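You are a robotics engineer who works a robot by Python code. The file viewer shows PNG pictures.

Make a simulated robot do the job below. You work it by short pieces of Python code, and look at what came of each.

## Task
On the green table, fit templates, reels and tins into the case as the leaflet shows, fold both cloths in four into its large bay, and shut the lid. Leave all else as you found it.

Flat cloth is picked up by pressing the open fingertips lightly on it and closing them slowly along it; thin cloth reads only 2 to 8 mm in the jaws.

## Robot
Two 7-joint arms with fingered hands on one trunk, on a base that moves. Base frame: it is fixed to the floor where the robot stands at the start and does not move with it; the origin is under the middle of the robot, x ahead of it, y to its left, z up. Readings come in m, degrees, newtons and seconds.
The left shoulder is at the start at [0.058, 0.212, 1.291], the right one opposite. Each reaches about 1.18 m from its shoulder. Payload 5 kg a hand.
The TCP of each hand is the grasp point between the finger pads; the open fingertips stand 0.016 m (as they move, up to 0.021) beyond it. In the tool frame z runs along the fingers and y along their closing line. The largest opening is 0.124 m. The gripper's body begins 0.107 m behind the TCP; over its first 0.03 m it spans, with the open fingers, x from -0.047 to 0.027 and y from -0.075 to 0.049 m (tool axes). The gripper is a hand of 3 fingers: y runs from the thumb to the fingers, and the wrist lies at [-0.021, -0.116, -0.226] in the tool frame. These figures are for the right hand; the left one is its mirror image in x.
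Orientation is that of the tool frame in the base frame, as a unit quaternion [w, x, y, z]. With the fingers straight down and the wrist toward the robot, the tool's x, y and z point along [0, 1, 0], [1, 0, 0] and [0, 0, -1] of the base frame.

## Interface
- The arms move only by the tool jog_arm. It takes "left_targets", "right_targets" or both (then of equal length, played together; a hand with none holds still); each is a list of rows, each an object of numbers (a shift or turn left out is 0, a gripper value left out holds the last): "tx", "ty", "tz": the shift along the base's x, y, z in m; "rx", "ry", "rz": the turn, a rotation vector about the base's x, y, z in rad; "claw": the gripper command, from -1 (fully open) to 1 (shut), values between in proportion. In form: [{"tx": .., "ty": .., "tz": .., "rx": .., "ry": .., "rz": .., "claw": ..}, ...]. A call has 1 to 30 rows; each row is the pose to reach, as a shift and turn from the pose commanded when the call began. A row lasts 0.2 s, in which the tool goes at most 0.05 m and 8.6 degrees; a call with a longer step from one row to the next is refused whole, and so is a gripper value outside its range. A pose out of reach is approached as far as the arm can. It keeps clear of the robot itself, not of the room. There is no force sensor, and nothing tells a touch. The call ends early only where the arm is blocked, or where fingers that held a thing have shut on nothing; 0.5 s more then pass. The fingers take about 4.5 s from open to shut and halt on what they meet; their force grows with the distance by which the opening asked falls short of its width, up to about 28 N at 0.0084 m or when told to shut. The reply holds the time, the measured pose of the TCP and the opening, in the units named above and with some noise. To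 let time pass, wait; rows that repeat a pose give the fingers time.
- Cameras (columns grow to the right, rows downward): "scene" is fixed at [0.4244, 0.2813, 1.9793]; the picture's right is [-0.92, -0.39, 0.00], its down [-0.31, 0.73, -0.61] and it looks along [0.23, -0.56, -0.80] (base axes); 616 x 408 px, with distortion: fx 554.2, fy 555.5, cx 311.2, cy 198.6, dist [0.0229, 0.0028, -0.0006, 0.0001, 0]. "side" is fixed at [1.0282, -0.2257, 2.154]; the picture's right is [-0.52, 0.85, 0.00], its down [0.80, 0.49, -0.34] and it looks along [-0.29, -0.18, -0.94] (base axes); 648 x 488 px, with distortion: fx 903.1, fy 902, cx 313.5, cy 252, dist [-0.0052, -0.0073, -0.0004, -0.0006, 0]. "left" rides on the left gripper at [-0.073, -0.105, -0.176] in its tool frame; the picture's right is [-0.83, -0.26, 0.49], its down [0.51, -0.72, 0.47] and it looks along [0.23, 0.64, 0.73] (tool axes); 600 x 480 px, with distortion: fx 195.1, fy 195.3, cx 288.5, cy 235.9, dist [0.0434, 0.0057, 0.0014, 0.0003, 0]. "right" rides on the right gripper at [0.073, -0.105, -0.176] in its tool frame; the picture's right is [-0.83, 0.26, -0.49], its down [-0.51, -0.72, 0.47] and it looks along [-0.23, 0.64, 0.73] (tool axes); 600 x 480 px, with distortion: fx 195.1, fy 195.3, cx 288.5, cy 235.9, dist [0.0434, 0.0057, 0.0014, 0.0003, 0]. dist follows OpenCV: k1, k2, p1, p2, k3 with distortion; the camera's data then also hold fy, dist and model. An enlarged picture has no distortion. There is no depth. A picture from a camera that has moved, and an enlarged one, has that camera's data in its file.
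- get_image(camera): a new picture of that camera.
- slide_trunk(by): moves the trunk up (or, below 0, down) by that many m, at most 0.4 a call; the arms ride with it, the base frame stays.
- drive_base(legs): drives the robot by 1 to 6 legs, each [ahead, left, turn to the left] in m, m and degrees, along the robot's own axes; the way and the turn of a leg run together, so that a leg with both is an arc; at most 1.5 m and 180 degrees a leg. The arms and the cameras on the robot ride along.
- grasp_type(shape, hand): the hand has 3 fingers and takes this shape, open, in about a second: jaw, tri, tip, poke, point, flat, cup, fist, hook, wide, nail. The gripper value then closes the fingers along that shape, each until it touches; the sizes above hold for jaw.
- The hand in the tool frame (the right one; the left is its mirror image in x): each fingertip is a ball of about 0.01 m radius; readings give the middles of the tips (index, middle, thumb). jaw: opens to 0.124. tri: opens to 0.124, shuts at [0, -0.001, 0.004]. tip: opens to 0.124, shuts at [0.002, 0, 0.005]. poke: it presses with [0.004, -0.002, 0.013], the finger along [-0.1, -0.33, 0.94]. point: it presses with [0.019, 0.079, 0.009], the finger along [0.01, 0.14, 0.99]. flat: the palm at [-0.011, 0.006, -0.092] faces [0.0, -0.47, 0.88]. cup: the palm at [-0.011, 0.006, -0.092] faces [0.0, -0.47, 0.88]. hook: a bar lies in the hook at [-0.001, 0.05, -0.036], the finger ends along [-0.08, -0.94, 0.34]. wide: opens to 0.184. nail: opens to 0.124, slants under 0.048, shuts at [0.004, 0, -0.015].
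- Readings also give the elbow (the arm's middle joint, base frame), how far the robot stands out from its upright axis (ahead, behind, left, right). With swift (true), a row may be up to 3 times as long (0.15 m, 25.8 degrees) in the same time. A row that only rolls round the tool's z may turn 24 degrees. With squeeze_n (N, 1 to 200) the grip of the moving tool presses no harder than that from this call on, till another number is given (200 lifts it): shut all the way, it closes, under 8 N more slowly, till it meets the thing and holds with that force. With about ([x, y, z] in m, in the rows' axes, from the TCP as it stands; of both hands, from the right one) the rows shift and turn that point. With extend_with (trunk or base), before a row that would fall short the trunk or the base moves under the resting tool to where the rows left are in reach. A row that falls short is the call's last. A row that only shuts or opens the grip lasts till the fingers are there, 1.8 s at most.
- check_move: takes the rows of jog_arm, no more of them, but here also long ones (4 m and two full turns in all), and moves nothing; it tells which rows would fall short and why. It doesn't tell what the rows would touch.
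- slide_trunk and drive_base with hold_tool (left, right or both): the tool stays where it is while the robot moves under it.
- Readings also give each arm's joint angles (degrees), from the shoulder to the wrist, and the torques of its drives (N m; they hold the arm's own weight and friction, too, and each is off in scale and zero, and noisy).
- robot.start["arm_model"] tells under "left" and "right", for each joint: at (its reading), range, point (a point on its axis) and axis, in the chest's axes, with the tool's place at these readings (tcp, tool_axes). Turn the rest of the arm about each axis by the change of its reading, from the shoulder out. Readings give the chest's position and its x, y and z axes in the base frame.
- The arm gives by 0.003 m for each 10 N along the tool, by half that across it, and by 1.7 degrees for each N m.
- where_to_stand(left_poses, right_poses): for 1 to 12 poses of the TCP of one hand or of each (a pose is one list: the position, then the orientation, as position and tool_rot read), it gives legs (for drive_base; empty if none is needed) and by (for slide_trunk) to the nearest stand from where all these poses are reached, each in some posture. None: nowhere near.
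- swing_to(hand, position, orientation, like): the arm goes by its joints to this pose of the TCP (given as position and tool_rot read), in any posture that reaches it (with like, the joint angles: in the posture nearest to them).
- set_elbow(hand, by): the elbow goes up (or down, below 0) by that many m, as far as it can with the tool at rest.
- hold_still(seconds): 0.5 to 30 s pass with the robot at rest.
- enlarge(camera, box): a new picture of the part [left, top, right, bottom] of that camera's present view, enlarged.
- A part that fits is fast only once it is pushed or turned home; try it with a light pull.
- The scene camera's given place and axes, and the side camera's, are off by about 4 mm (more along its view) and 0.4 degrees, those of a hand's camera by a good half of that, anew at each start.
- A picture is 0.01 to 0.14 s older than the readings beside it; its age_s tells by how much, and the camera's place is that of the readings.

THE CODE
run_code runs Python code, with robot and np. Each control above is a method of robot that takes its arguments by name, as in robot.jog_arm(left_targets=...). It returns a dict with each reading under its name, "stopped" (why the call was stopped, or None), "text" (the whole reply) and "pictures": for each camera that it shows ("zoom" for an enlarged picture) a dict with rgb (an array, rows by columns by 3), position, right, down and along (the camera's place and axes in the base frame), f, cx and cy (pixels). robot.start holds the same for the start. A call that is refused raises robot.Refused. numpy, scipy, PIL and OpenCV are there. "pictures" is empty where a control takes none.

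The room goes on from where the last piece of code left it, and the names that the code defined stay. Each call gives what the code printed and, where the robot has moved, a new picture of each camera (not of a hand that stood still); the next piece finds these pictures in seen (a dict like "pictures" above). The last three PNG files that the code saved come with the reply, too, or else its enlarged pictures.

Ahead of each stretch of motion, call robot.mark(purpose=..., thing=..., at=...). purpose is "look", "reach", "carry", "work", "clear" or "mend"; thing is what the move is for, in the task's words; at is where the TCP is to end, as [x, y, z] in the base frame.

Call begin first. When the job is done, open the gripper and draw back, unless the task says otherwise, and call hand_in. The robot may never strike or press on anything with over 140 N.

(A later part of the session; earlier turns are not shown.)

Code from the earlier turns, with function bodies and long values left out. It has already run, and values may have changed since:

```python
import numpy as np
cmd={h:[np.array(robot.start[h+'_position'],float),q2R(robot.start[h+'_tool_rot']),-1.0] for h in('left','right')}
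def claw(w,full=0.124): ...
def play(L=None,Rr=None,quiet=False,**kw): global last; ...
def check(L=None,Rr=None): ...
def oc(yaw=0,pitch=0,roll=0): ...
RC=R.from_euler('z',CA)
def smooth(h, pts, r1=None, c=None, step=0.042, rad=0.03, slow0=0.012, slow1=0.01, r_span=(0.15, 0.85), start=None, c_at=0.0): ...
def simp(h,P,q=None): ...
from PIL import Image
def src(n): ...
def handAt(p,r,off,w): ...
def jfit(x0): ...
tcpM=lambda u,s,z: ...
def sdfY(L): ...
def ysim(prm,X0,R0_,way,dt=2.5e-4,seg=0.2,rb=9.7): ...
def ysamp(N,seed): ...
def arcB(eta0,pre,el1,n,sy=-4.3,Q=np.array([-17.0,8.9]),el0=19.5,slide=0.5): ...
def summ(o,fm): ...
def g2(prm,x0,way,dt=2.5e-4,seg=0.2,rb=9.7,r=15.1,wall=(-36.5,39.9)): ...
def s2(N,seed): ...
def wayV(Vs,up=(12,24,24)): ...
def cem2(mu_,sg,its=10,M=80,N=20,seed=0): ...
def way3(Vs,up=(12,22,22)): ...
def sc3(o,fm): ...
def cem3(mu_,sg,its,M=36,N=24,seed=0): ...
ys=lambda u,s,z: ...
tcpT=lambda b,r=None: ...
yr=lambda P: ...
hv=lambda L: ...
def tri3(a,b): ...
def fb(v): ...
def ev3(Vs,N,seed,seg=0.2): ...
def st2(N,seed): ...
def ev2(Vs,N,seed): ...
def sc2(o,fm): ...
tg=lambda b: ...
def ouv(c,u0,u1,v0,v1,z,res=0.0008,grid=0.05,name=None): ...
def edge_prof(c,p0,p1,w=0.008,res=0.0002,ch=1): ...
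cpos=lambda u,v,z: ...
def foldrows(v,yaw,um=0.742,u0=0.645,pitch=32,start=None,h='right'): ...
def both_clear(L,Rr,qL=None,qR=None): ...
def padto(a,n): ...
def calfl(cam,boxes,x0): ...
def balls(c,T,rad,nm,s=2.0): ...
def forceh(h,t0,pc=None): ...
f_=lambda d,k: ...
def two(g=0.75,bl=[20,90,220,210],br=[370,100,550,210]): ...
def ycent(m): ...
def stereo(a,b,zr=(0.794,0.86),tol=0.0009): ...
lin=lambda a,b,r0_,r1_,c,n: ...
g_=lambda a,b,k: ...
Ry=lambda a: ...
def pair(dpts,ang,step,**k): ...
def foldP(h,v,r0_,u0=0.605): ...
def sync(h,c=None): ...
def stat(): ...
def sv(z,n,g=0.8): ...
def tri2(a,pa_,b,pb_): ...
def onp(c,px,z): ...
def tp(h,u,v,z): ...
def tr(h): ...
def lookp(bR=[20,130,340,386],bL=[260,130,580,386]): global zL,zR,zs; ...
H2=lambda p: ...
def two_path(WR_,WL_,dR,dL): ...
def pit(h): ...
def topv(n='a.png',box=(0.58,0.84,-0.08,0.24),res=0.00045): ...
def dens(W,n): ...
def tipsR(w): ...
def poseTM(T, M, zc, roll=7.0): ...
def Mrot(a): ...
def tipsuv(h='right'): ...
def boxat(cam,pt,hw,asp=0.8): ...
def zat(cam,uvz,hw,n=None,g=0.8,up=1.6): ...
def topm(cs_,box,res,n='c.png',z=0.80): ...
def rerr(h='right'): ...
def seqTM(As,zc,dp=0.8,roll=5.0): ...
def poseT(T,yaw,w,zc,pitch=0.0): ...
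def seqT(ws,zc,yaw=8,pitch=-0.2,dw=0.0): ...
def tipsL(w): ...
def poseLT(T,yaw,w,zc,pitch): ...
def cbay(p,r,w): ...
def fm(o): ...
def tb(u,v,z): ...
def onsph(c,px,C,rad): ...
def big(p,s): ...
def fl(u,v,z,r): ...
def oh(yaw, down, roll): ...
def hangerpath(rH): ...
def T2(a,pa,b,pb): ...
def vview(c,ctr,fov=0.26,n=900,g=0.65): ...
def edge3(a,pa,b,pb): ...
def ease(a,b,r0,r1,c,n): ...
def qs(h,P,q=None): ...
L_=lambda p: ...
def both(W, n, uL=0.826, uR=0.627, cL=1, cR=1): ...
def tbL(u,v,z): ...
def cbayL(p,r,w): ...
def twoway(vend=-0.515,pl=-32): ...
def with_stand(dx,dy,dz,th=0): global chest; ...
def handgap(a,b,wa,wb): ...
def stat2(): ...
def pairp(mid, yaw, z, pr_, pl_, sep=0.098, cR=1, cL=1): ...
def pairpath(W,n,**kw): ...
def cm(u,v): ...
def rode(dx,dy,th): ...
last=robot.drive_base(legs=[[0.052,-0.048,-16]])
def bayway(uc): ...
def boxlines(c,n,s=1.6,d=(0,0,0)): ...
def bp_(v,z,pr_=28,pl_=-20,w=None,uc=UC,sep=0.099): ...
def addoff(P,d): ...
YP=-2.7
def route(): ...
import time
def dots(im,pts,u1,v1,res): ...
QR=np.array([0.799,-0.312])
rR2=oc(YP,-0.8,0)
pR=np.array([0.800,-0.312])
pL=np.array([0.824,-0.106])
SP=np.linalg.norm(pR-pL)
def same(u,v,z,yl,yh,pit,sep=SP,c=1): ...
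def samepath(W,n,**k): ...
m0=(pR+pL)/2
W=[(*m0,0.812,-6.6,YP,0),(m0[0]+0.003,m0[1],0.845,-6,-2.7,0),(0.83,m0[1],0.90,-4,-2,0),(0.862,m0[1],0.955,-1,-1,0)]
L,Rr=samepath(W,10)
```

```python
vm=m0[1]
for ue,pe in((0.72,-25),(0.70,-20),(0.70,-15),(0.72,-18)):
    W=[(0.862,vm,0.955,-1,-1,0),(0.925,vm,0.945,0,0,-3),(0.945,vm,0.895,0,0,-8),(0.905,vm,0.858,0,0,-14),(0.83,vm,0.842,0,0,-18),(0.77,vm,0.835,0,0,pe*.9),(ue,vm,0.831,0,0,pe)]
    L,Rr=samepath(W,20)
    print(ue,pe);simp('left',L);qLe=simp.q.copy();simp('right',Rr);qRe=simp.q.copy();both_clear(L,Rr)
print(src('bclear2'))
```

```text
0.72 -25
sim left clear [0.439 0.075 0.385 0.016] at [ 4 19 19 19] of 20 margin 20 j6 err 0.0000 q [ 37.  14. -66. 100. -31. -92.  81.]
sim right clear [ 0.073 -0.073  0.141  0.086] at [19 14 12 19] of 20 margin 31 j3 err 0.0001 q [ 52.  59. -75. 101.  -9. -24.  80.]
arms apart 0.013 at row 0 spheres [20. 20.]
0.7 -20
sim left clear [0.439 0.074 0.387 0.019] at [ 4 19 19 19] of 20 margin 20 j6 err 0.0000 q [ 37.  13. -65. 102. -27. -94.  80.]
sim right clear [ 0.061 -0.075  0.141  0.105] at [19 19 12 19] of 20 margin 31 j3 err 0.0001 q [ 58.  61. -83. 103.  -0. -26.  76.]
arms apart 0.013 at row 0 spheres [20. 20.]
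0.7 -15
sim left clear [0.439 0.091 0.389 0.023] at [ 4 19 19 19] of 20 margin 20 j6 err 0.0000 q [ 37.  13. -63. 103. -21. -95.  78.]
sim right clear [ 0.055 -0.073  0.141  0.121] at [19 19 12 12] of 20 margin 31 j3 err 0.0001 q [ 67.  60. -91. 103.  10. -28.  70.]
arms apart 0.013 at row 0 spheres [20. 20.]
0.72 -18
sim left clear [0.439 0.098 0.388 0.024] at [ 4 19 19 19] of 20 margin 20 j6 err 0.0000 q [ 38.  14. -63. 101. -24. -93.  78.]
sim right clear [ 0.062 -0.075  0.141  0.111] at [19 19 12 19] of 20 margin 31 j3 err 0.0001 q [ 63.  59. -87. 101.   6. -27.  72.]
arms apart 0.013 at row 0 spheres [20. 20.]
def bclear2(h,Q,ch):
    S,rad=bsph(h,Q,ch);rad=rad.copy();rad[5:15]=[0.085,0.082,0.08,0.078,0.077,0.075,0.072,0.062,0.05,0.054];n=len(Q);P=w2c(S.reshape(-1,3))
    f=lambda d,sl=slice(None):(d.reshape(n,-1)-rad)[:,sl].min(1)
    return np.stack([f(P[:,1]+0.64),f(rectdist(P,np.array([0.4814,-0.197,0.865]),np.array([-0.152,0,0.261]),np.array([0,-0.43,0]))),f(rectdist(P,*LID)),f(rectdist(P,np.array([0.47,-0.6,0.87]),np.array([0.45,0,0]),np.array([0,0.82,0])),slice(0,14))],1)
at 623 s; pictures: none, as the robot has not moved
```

```python
def same2(u,v,z,yl,yR,pR_,lR,yL,pL_,sep=SP,c=1):
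    x=np.array([-np.sin(np.radians(yl)),np.cos(np.radians(yl))]);m=np.array([u,v])
    return [tp('left',*(m+x*sep/2),z),oc(yL,pL_,0),c],[tp('right',*(m-x*sep/2),z),oc(yR,pR_,lR),c]
def samepath2(W,n,**k):
    o=[same2(*w,**k) for w in dens(W,n)];return [x[0] for x in o],[x[1] for x in o]
def way(ue,ve,yR,pe,lR=0,pl=None):
    pl=pe if pl is None else pl
    K=[(0.862,0.955,0),(0.925,0.945,0.1),(0.945,0.895,0.3),(0.905,0.858,0.5),(0.83,0.842,0.75),(0.77,0.835,0.92),(ue,0.831,1)]
    return [(u,vm+(ve-vm)*min(1,k/0.3),z,-1*(k==0),yR*k-1*(k==0),pe*k,lR*k,-1*(k==0),pl*k) for u,z,k in K]
for a in [(0.72,vm,0,0),(0.72,vm,0,-8),(0.72,vm,15,-15),(0.72,vm,25,-20),(0.72,vm,0,-15,15),(0.72,vm,0,-15,-15),(0.72,-0.13,0,-15),(0.72,-0.13,0,-8),(0.72,-0.13,15,-15),(0.72,-0.05,0,-15)]:
    L,Rr=samepath2(way(*a),20);print(a);simp('right',Rr);print('   gap %.3f'%min(handgap(x,y,0.003,0.006) for x,y in zip(L,Rr)))
```

```text
(0.72, np.float64(-0.209), 0, 0)
sim right clear [0.063 0.023 0.158 0.163] at [19 19 19 19] of 20 margin 30 j3 err 0.0000 q [  89.   52. -114.   97.   42.  -31.   57.]
   gap 0.017
(0.72, np.float64(-0.209), 0, -8)
sim right clear [ 0.057 -0.019  0.15   0.143] at [19 19 16 19] of 20 margin 31 j3 err 0.0001 q [  80.   56. -104.   99.   25.  -29.   65.]
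   gap 0.017
(0.72, np.float64(-0.209), 15, -15)
sim right clear [ 0.055 -0.045  0.125  0.123] at [19 19 15 19] of 20 margin 31 j3 err 0.0001 q [ 73.  58. -98.  96.  38. -12.  38.]
   gap 0.018
(0.72, np.float64(-0.209), 25, -20)
sim right clear [ 0.061 -0.067  0.104  0.106] at [19 19 16 19] of 20 margin 31 j3 err 0.0001 q [ 64.  59. -86.  91. 111. -10. -46.]
   gap 0.018
(0.72, np.float64(-0.209), 0, -15, 15)
sim right clear [ 0.057 -0.063  0.115  0.11 ] at [19 19 16 19] of 20 margin 31 j3 err 0.0000 q [ 68.  59. -92.  94.  42. -10.  49.]
   gap 0.018
(0.72, np.float64(-0.209), 0, -15, -15)
sim right clear [ 0.064 -0.039  0.169  0.121] at [19 19 13 19] of 20 margin 31 j3 err 0.0001 q [  77.   54. -105.  105.    0.  -46.   78.]
   gap -0.013
(0.72, -0.13, 0, -15)
sim right clear [ 0.069 -0.052  0.177  0.121] at [19 19 13 19] of 20 margin 31 j3 err 0.0001 q [ 73.  54. -99. 106.   5. -36.  80.]
   gap 0.017
(0.72, -0.13, 0, -8)
sim right clear [ 0.07  -0.014  0.184  0.142] at [19 19 15 19] of 20 margin 31 j3 err 0.0001 q [  81.   52. -107.  105.   18.  -37.   75.]
   gap 0.017
(0.72, -0.13, 15, -15)
sim right clear [ 0.065 -0.05   0.163  0.121] at [19 19 15 19] of 20 margin 31 j3 err 0.0001 q [ 72.  55. -97. 102.  19. -20.  57.]
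   gap 0.018
(0.72, -0.05, 0, -15)
sim right clear [ 0.089 -0.036  0.196  0.121] at [19 19 14 19] of 20 margin 31 j3 err 0.0001 q [  75.   48. -105.  110.    2.  -45.   87.]
   gap 0.017
at 623 s; pictures: none, as the robot has not moved
```

```python
Lw,Rw=samepath2(way(0.725,vm,0,0,0,-8),20)
simp('left',Lw);qLe=simp.q.copy();simp('right',Rw);qRe=simp.q.copy();both_clear(Lw,Rw)
def relrows(P,pl=0):
    p,r,_=P;out=[]
    for (f,u),w in zip([(1,.5),(2,1),(4,2.5),(7,4),(10,6),(14,9),(18,14),(21,24),(22,40),(20,62)],[0.015,0.02,0.025,0.03,0.035,0.04,0.046,0.046,0.046,0.046]):
        out.append([p+RC.apply([-f/1000,0,u/1000]),r,claw(w)])
    return out
Lq,Rq=relrows(Lw[-1]),relrows(Rw[-1]);simp('left',Lq,qLe);qLe=simp.q.copy();simp('right',Rq,qRe);qRe=simp.q.copy()
a,b=pairp((0.783,vm),90,0.835,0.2,-1,cR=claw(0.046),cL=claw(0.046))
L2=smooth('left',[tp('left',0.715,-0.14,0.90),a[0]+[0,0,0.04],a[0]],r1=a[1],start=Lq[-1],r_span=(0.0,0.8));R2=smooth('right',[tp('right',0.80,-0.29,0.90),b[0]+[0,0,0.04],b[0]],r1=b[1],start=Rq[-1],r_span=(0.0,0.8))
print(len(L2),len(R2));simp('left',L2,qLe);qL2=simp.q.copy();simp('right',R2,qRe);qR2=simp.q.copy();both_clear(L2,R2,qLe,qRe)
W=[(0.783,vm,90,0.815,0,-1),(0.78,vm,90,0.90,3,-3),(0.74,vm-0.02,89,0.955,10,-8),(0.65,-0.28,88,0.95,18,-14)]+bayway(0.596)
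L3,R3=pairpath(W,30,sep=0.099);simp('left',L3,qL2);simp('right',R3,qR2);both_clear(L3,R3,qL2,qR2);
```

```text
sim left clear [0.439 0.136 0.393 0.034] at [18 19 19 19] of 20 margin 20 j6 err 0.0001 q [ 39.  13. -59. 100. -12. -94.  75.]
sim right clear [0.065 0.025 0.158 0.163] at [19 19 19 19] of 20 margin 30 j3 err 0.0001 q [  90.   52. -115.   96.   42.  -30.   57.]
arms apart 0.013 at row 0 spheres [20. 20.]
sim left clear [0.439 0.128 0.393 0.034] at [1 6 0 1] of 10 margin 13 j6 err 0.0001 q [  41.   12.  -58.  107.  -11. -102.   72.]
sim right clear [0.049 0.024 0.158 0.163] at [9 4 0 0] of 10 margin 32 j3 err 0.0000 q [  95.   56. -115.  104.   46.  -34.   54.]
16 17
sim left clear [0.377 0.15  0.333 0.054] at [15  2 15  0] of 16 margin 16 j6 err 0.0000 q [ 60.  17. -69.  81.  62. -54. -17.]
sim right clear [0.054 0.043 0.164 0.159] at [ 0 16  7 16] of 17 margin 26 j3 err 0.0001 q [ 82.  24. -97.  49. 126. -69. -97.]
arms apart 0.024 at row 0 spheres [20. 20.]
sim left clear [0.105 0.024 0.055 0.079] at [29 29 29 15] of 30 margin 9 j2 err 0.0001 q [ 57. -14. -73.  56.  55. -31. -17.]
sim right clear [0.061 0.042 0.048 0.155] at [19  0 29  0] of 30 margin 34 j3 err 0.0001 q [  91.   50. -112.   70.  105.  -61.  -92.]
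arms apart 0.036 at row 0 spheres [18. 18.]
at 623 s; pictures: none, as the robot has not moved
```

```python
check(Lw,Rw)
robot.mark(purpose='work',thing='purple cloth',at=[float(x) for x in Rw[-1][0]])
play(Lw,Rw,squeeze_n=15)
zat('right',(0.78,-0.17,0.81),170,'a.png');zat('left',(0.78,-0.25,0.81),170,'b.png');zat('scene',(0.80,-0.21,0.80),80,'c.png');
```

```text
every row is in reach
left fingertips at the last pose, as now bent (base frame): [[0.735, -0.069, 0.828], [0.73, -0.044, 0.831], [0.717, -0.061, 0.829]]
right fingertips at the last pose, as now bent (base frame): [[0.753, -0.253, 0.828], [0.754, -0.276, 0.83], [0.737, -0.262, 0.831]]
left pos [ 0.7246 -0.0605  0.831 ] err [0.0005 0.0005 0.    ] rot err [ 0.1  0.4 -0. ] open 0.0032 elbow [0.4701, 0.374, 0.9641] q [39.5, 13.0, -58.8, 100.3, -11.9, -94.2, 74.5]
right pos [ 0.744  -0.2614  0.8322] err [0.0003 0.0018 0.0012] rot err [ 0.  -0.2 -0.2] open 0.0066 elbow [0.2979, -0.468, 1.292] q [89.2, 51.8, -113.9, 96.6, 41.7, -30.9, 57.2]
t 627.9 stopped None
at 628 s; pictures: scene, right, left, side, a.png, b.png, c.png
```

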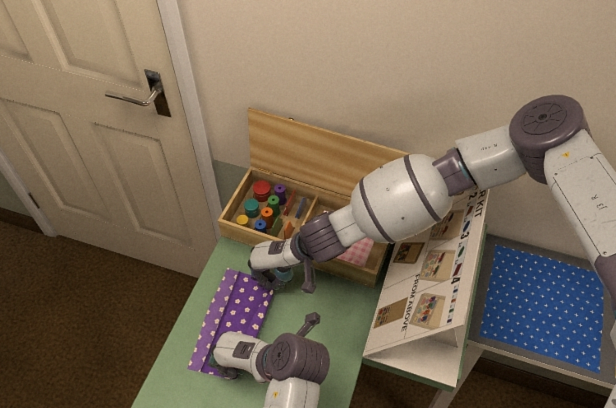

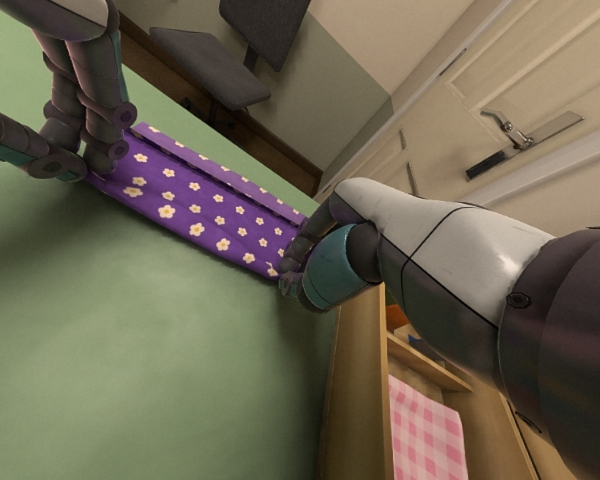

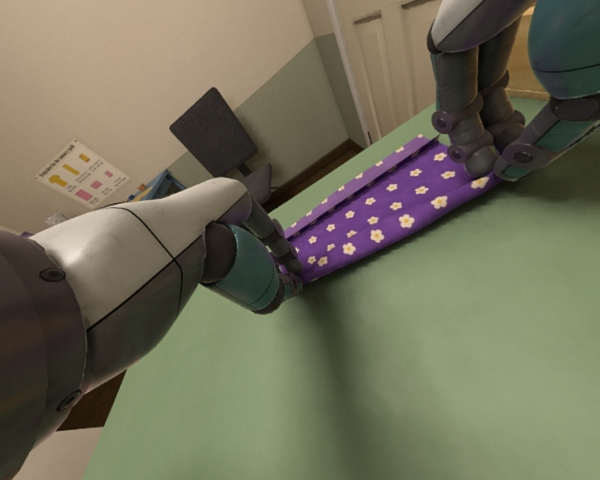

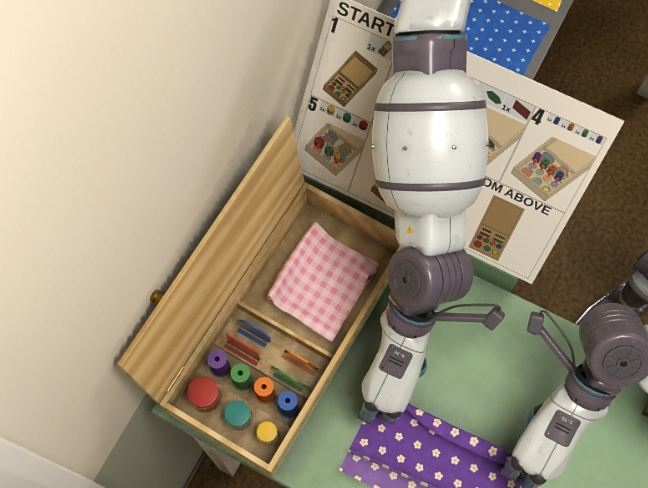

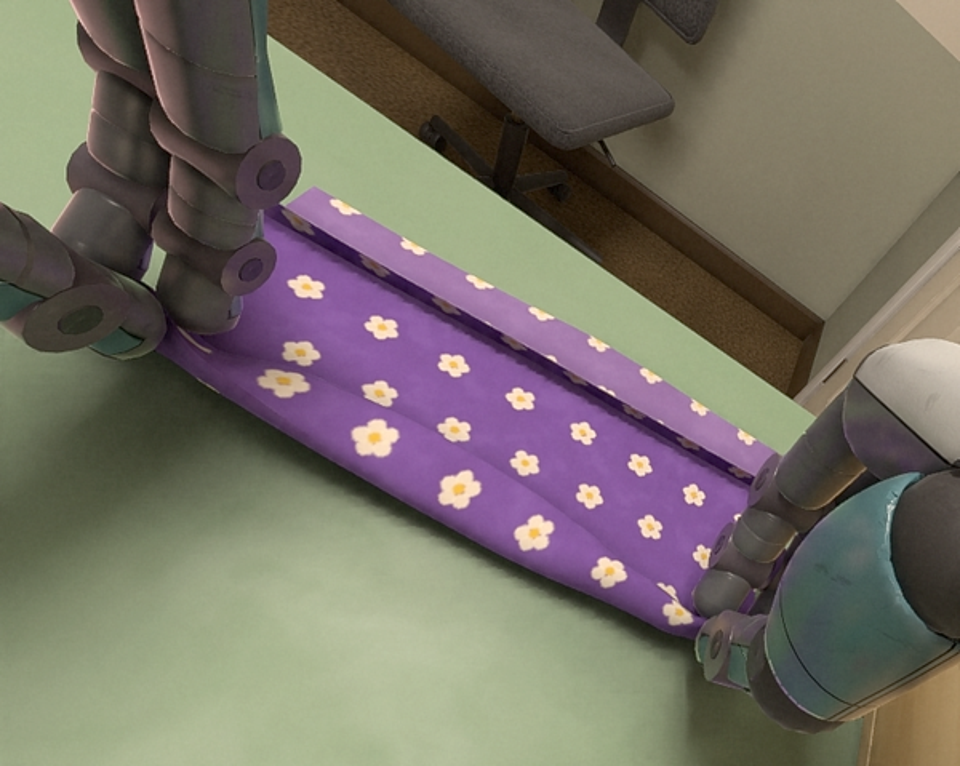

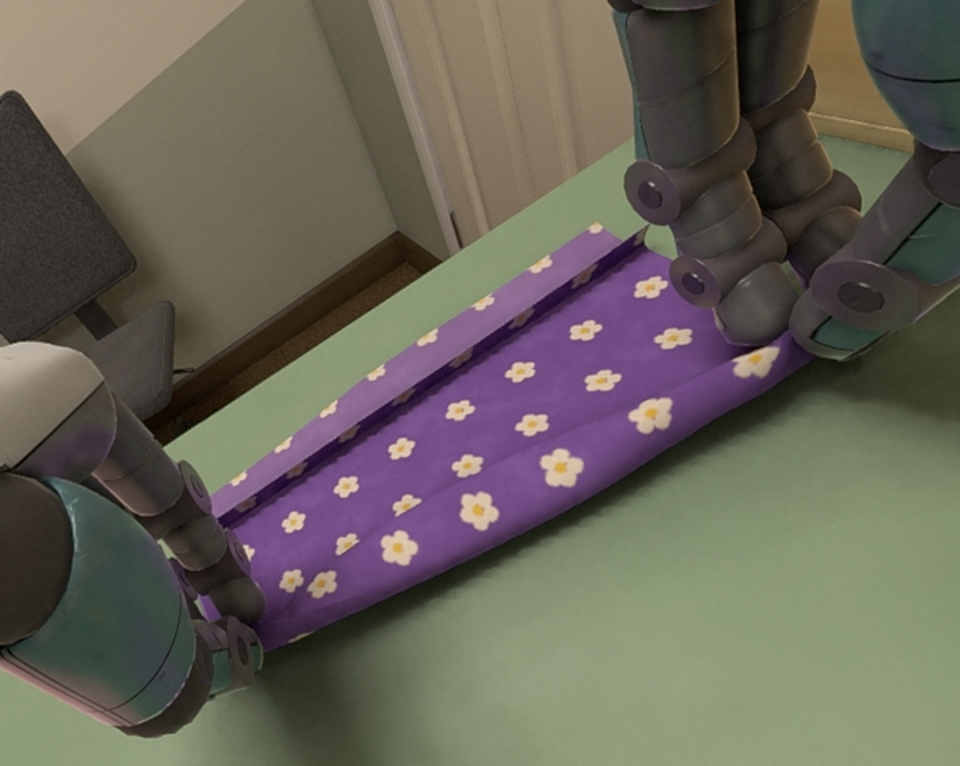

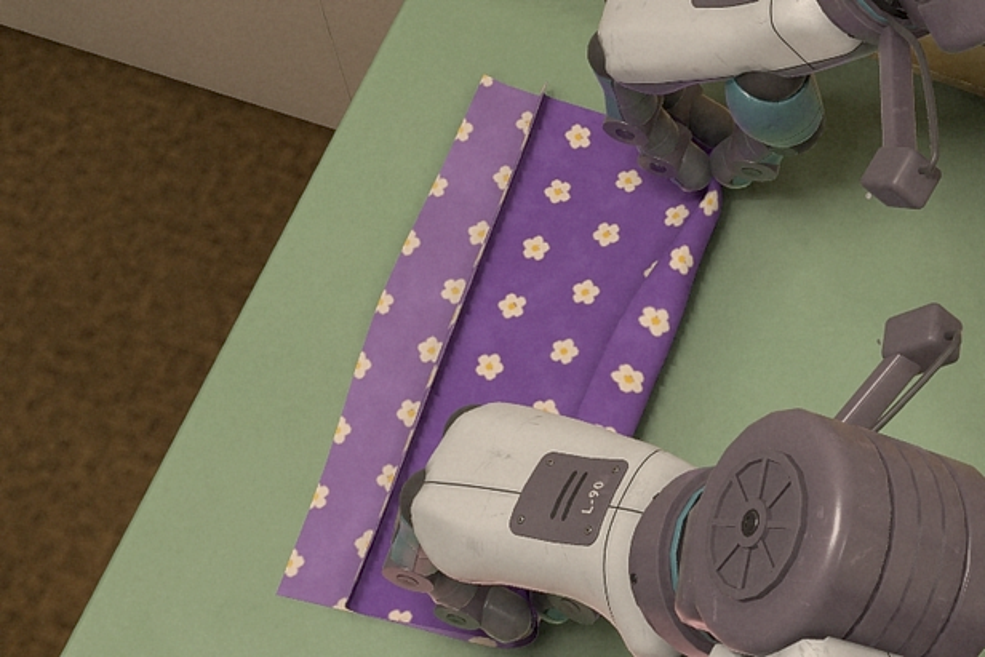

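```python
z=zat('right',(0.735,-0.115,0.815),55);Image.fromarray(vview(z,(0.74,-0.115,0.815),0.10)['rgb']).save('a.png')
z=zat('left',(0.735,-0.305,0.815),55);Image.fromarray(vview(z,(0.74,-0.305,0.815),0.10)['rgb']).save('b.png')
zs=zat('side',(0.77,-0.22,0.80),100);zc=zat('scene',(0.79,-0.21,0.80),70)
Image.fromarray(np.vstack([ouv(zs,0.68,0.90,-0.37,-0.05,0.803,res=0.0004,grid=0.02),ouv(zc,0.68,0.90,-0.37,-0.05,0.803,res=0.0004,grid=0.02)])).save('c.png')
```

```text
at 628 s; pictures: a.png, b.png, c.png
```

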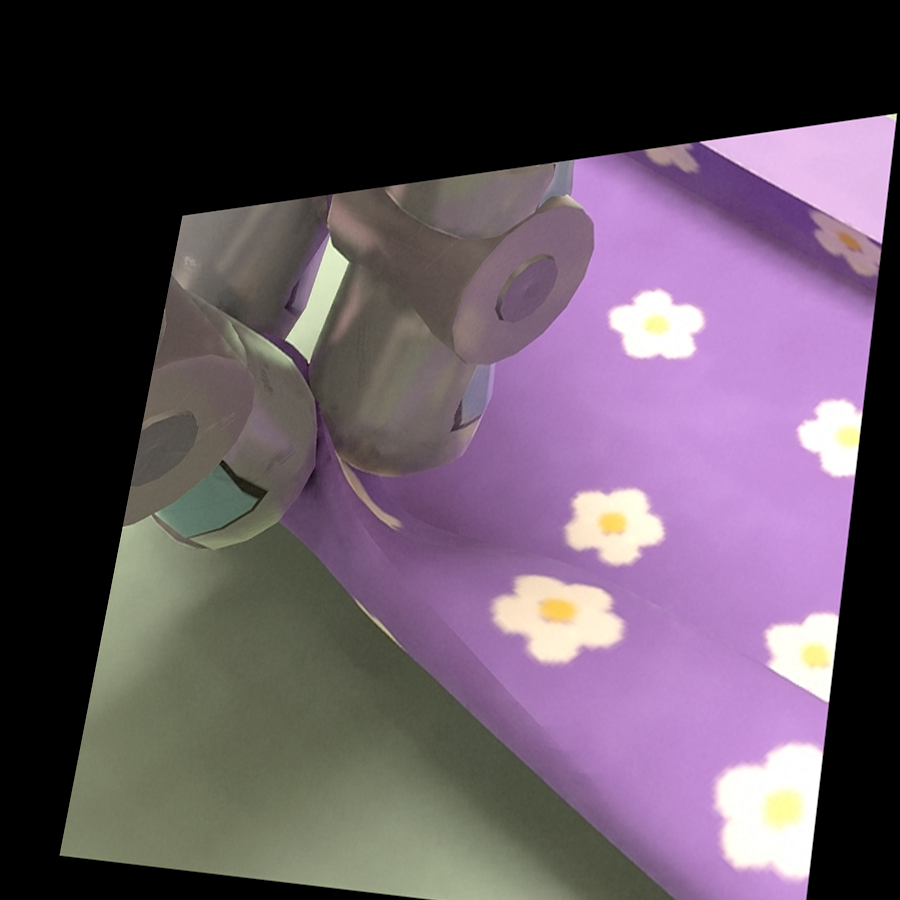

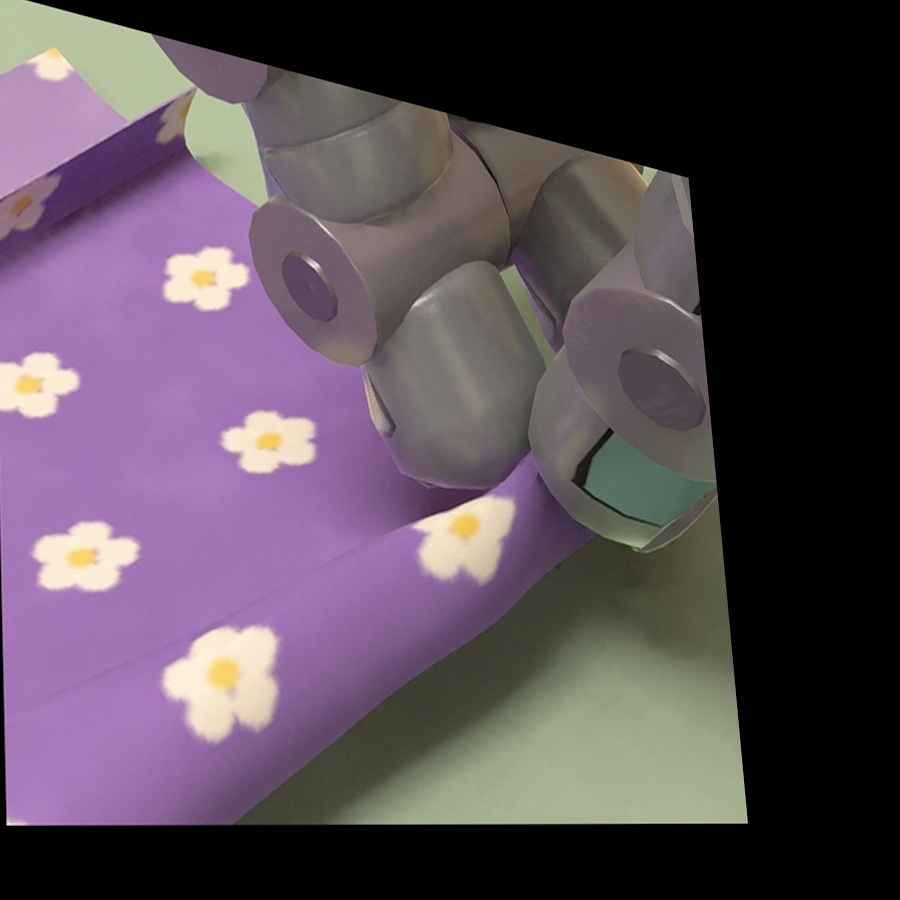

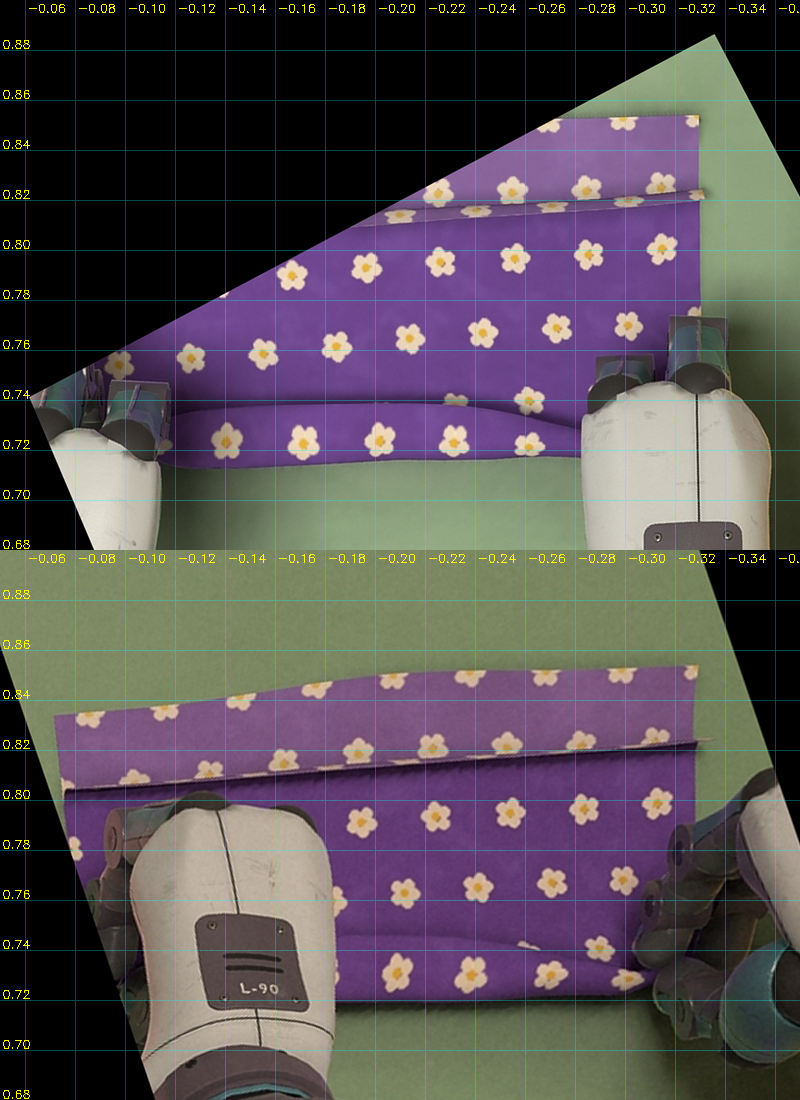

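```python
def relrows(P):
    p,r,_=P
    return [[p+RC.apply([-f/1000,0,u/1000]),r,claw(w)] for f,u,w in [(4,1,.014),(9,2,.02),(15,3,.027),(22,4,.034),(30,6,.04),(36,10,.046),(38,20,.046),(35,40,.046),(28,62,.046)]]
Lq,Rq=relrows(cmd['left']),relrows(cmd['right'])
ok1=simp('left',Lq);ok2=simp('right',Rq);print(simp.cl[:,1].round(3))
if ok1 and ok2:
    robot.mark(purpose='clear',thing='purple cloth',at=[float(x) for x in Rq[-1][0]])
    play(Lq,Rq)
    zat('right',(0.77,-0.17,0.80),150,'a.png');zat('left',(0.77,-0.25,0.80),150,'b.png');zat('scene',(0.78,-0.21,0.80),80,'c.png');
```

```text
sim left clear [0.439 0.111 0.393 0.031] at [7 5 4 4] of 9 margin 13 j6 err 0.0001 q [  41.   12.  -58.  108.  -12. -102.   72.]
sim right clear [0.047 0.012 0.158 0.164] at [8 5 0 0] of 9 margin 32 j3 err 0.0001 q [  95.   57. -115.  105.   46.  -35.   54.]
[0.023 0.022 0.02  0.018 0.014 0.012 0.016 0.029 0.045]
left pos [ 0.6965 -0.0621  0.8936] err [0.0004 0.0006 0.0006] rot err [ 0.1  0.4 -0. ] open 0.0441 elbow [0.479, 0.367, 0.97] q [40.8, 12.4, -58.6, 107.7, -11.2, -102.6, 72.5]
right pos [ 0.7152 -0.263   0.8942] err [-0.0006  0.0019  0.0012] rot err [-0.1 -0.1 -0.2] open 0.0437 elbow [0.2611, -0.4869, 1.3259] q [94.7, 57.3, -114.5, 105.0, 45.1, -35.1, 54.9]
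t 630.5 stopped None
at 631 s; pictures: scene, right, left, side, a.png, b.png, c.png
```

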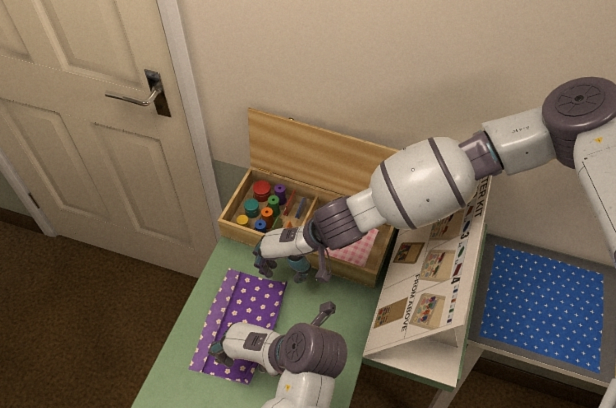

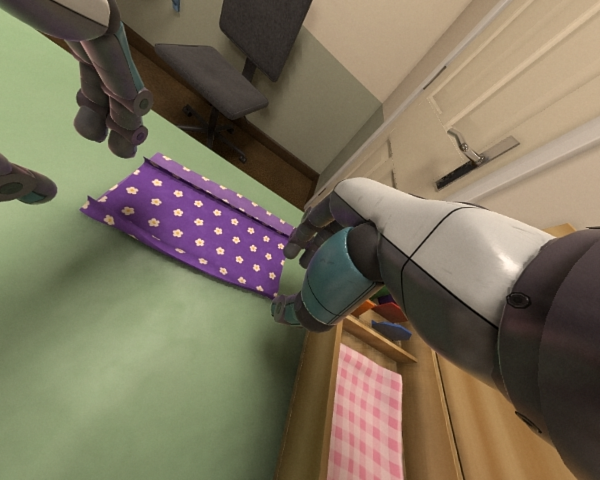

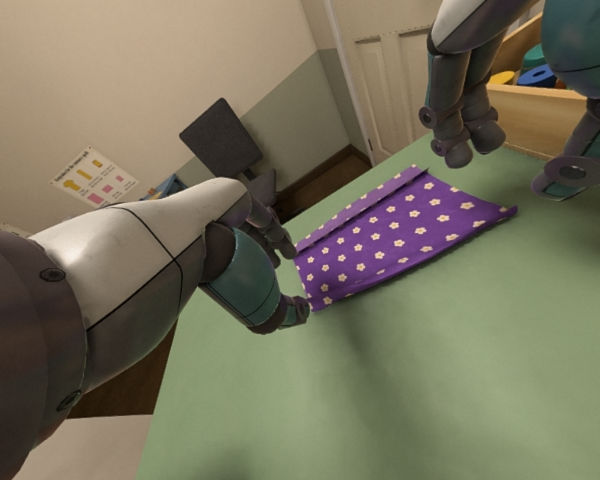

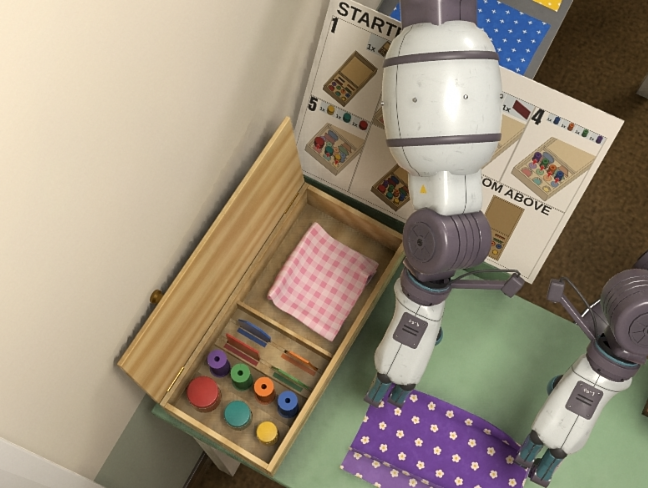

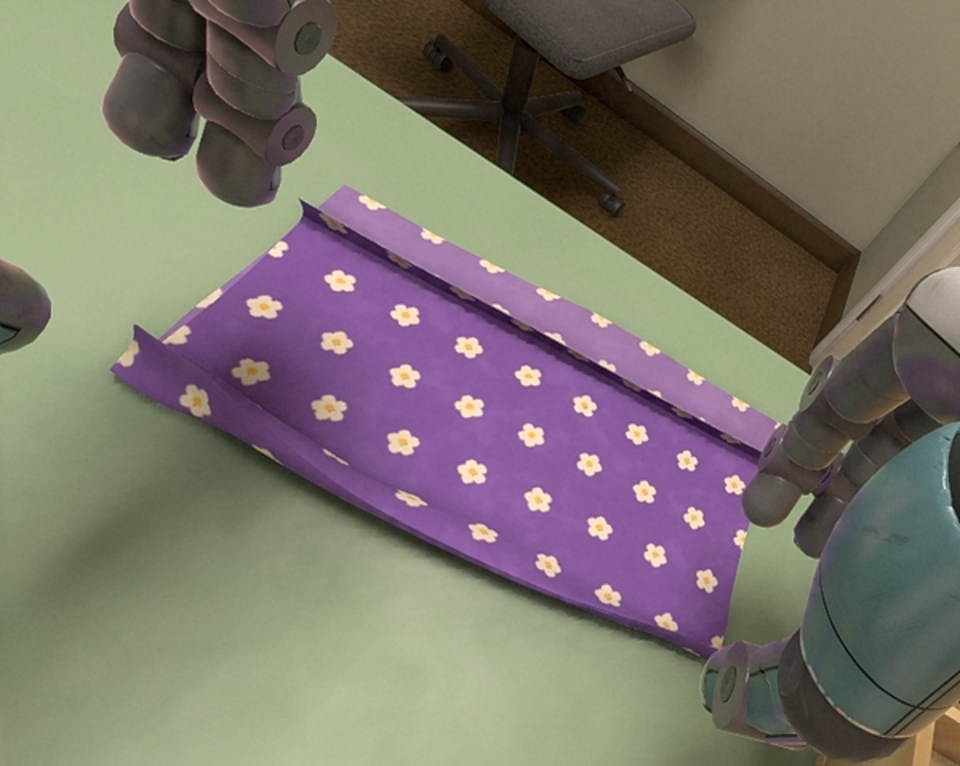

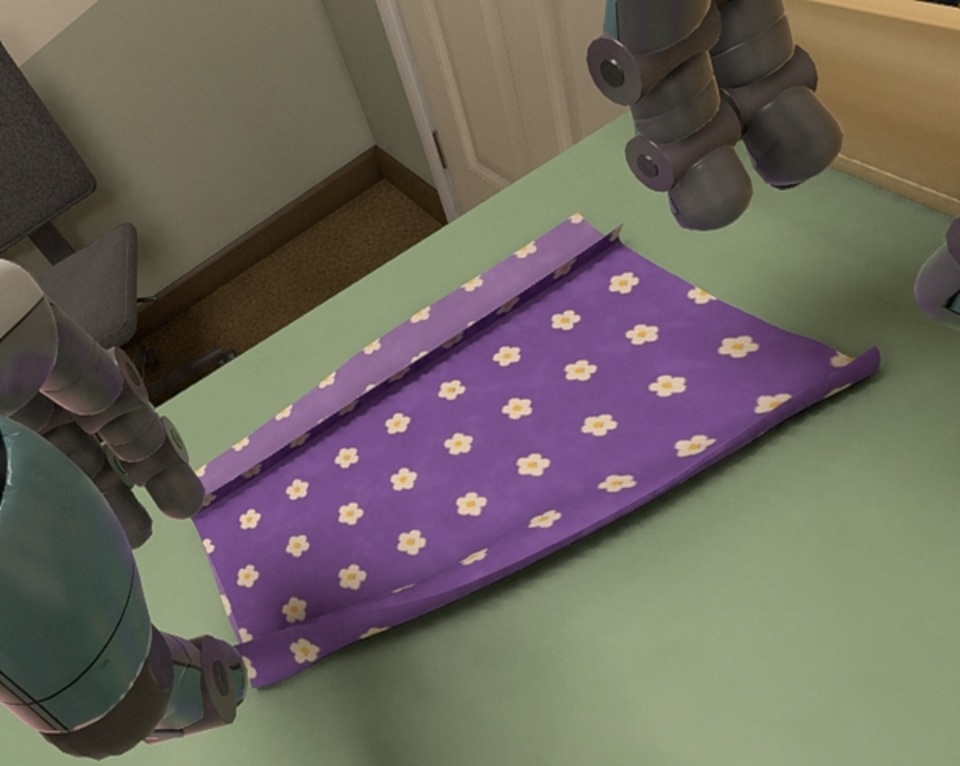

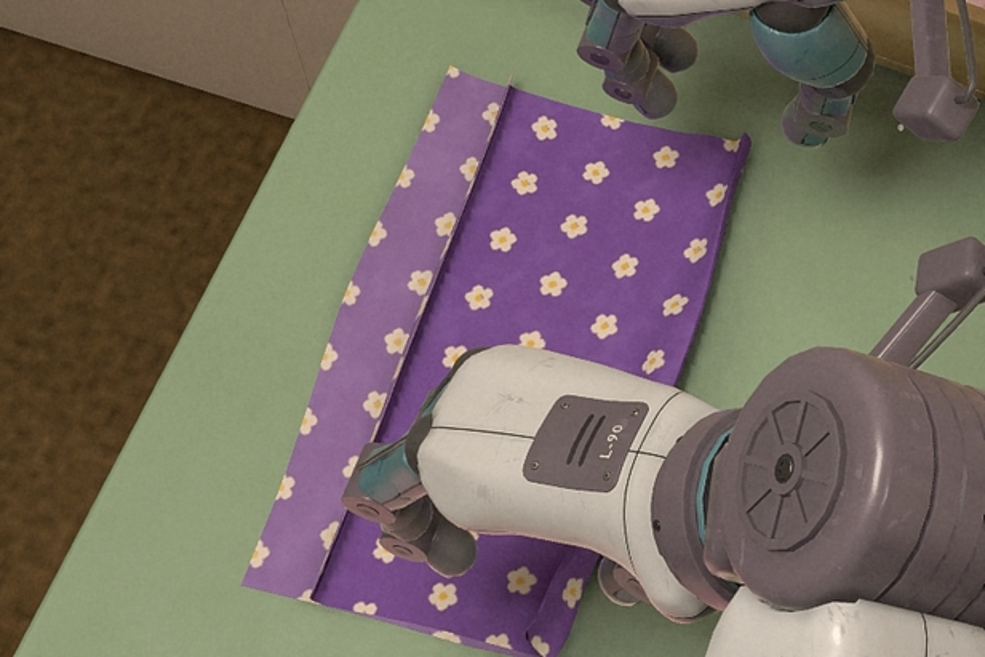

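```python
z1=zat('right',(0.70,-0.10,0.805),45);f1=zat('left',(0.82,-0.32,0.805),30)
time.sleep(3)
z2=zat('right',(0.70,-0.10,0.805),45);f2=zat('left',(0.82,-0.32,0.805),30)
Image.fromarray(np.vstack([np.hstack([vview(z,(0.70,-0.095,0.805),0.08,n=550)['rgb'] for z in(z1,z2)]),np.hstack([vview(z,(0.825,-0.325,0.805),0.08,n=550)['rgb'] for z in(f1,f2)])])).save('a.png')
zs=zat('side',(0.77,-0.22,0.80),100);zc=zat('scene',(0.78,-0.21,0.80),70)
Image.fromarray(np.vstack([ouv(zs,0.66,0.88,-0.37,-0.05,0.803,res=0.0004,grid=0.02),ouv(zc,0.66,0.88,-0.37,-0.05,0.803,res=0.0004,grid=0.02)])).save('c.png')
z3=zat('left',(0.70,-0.32,0.805),45);Image.fromarray(vview(z3,(0.705,-0.32,0.805),0.09)['rgb']).save('b.png')
```

```text
at 631 s; pictures: a.png, c.png, b.png
```

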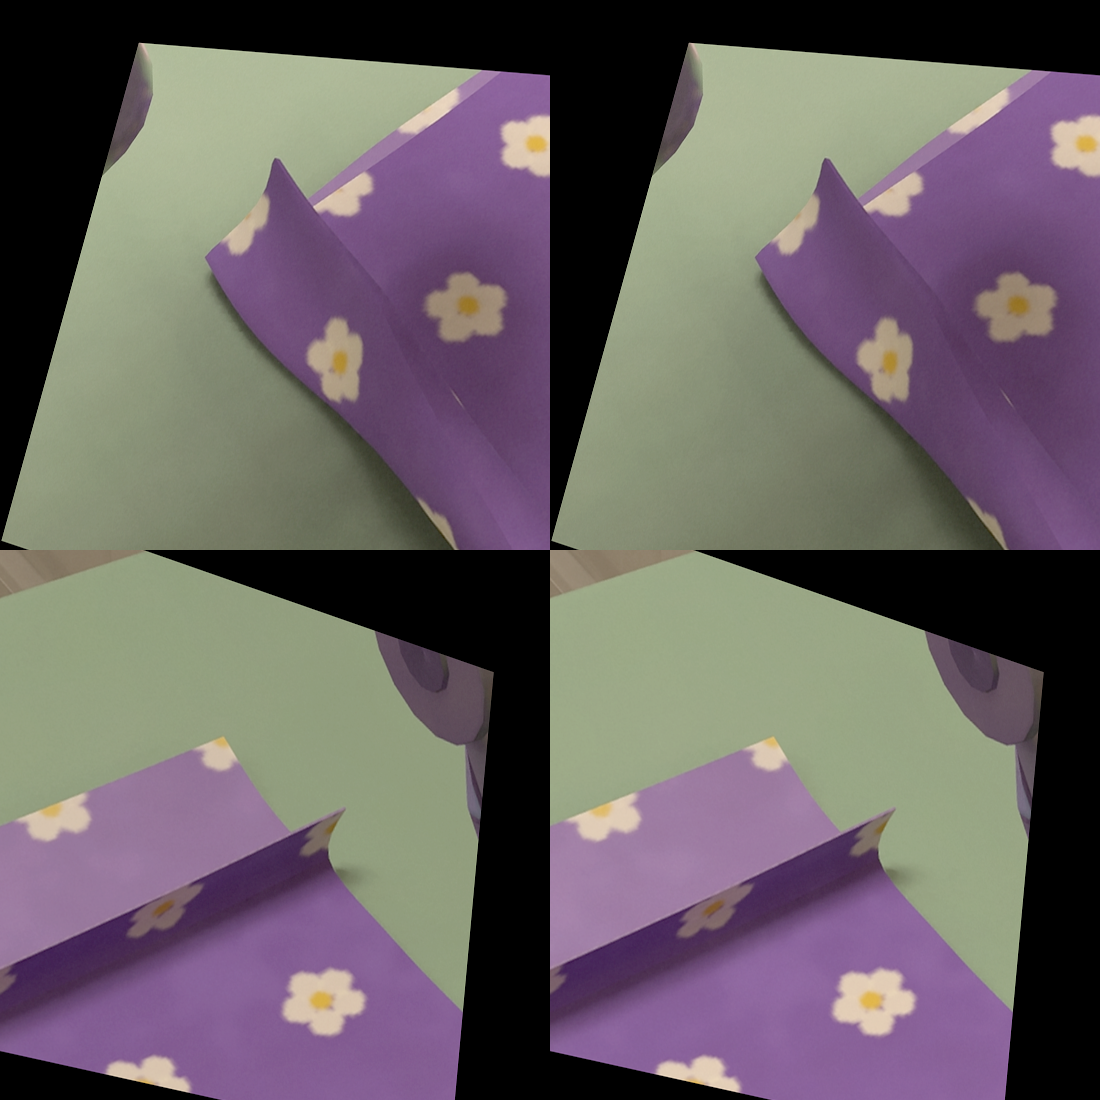

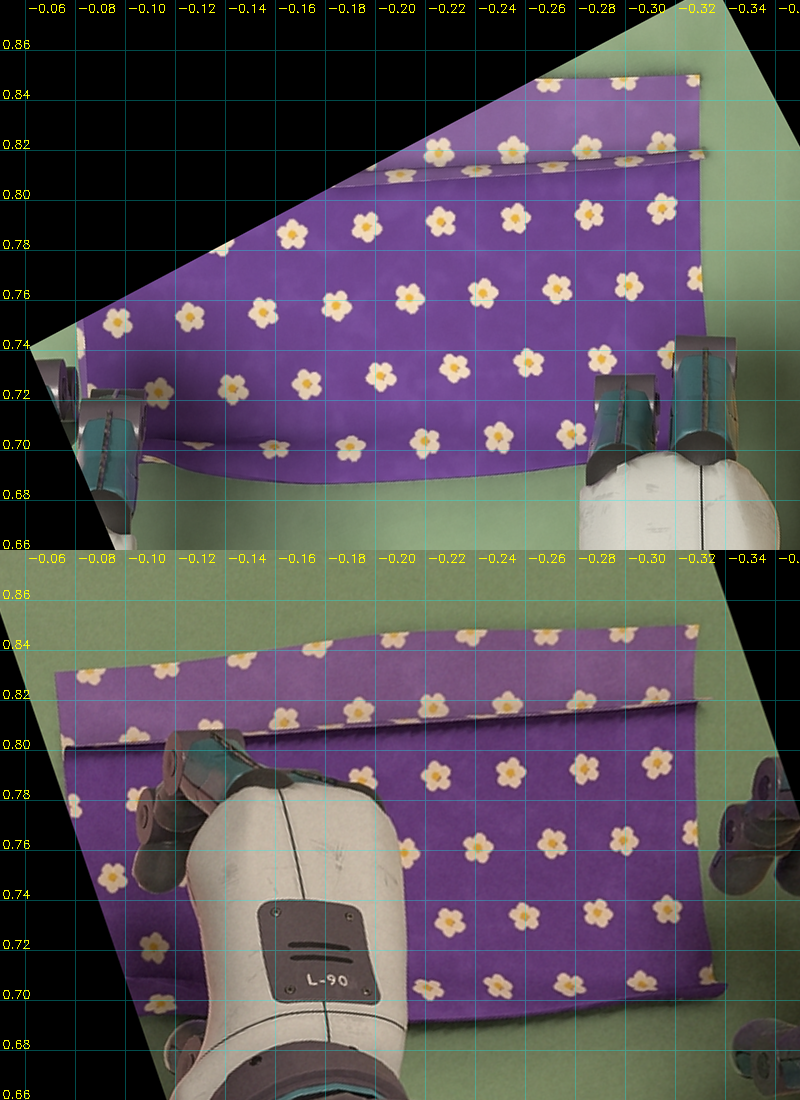

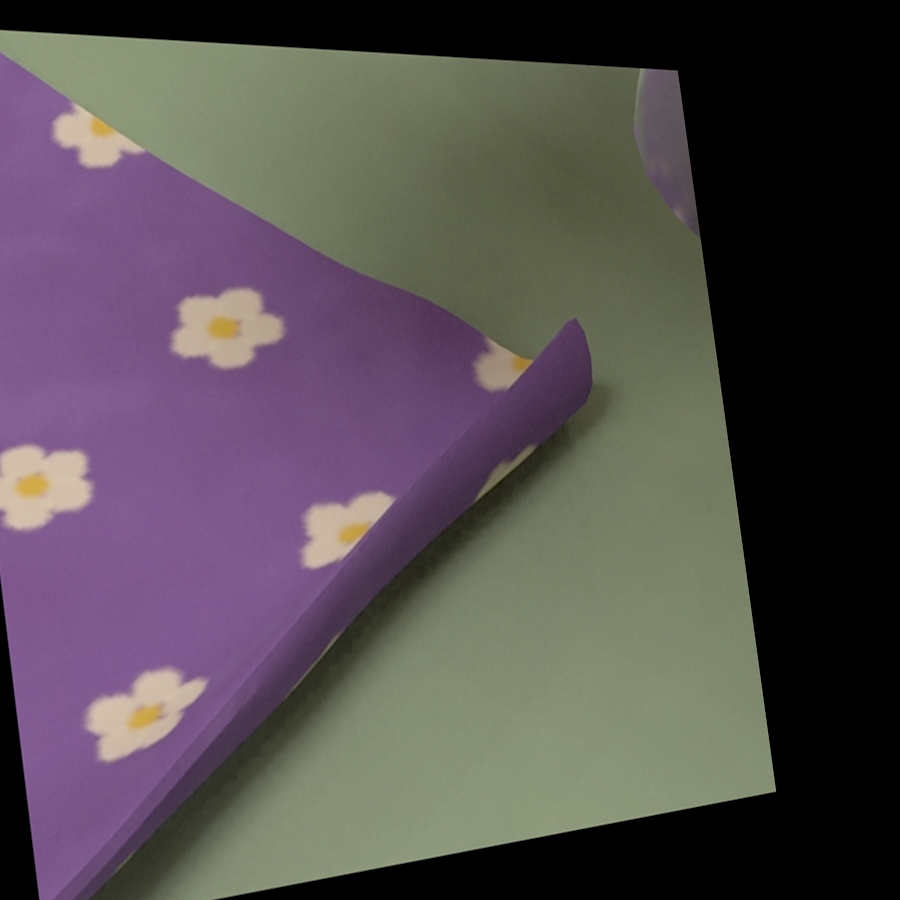

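```python
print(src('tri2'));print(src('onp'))
A1=vview(zat('right',(0.70,-0.09,0.805),45),(0.70,-0.085,0.805),0.07,n=600)
zc=zat('scene',(0.70,-0.085,0.805),22);A2=vview(zc,(0.70,-0.085,0.805),0.07,n=600)
B1=vview(zat('right',(0.805,-0.08,0.805),35),(0.805,-0.08,0.805),0.07,n=600)
B2=vview(zat('scene',(0.805,-0.08,0.805),22),(0.805,-0.08,0.805),0.07,n=600)
Image.fromarray(np.vstack([np.hstack([A1['rgb'],A2['rgb']]),np.hstack([B1['rgb'],B2['rgb']])])).save('a.png')
C1=vview(zat('left',(0.705,-0.33,0.805),45),(0.705,-0.33,0.805),0.07,n=600)
C2=vview(zat('scene',(0.705,-0.33,0.805),22),(0.705,-0.33,0.805),0.07,n=600)
D1=vview(zat('left',(0.82,-0.325,0.805),35),(0.82,-0.325,0.805),0.07,n=600)
D2=vview(zat('side',(0.82,-0.325,0.805),26),(0.82,-0.325,0.805),0.07,n=600)
Image.fromarray(np.vstack([np.hstack([C1['rgb'],C2['rgb']]),np.hstack([D1['rgb'],D2['rgb']])])).save('b.png')
```

```text
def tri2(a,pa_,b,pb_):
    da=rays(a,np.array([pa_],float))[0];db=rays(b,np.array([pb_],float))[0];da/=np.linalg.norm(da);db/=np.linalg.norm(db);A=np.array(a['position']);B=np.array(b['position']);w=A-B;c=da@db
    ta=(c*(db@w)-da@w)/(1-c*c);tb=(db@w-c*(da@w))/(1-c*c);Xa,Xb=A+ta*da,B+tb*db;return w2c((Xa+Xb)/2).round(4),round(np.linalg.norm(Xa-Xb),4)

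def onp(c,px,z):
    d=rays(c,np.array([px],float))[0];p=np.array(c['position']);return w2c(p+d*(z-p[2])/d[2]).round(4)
at 631 s; pictures: a.png, b.png
```

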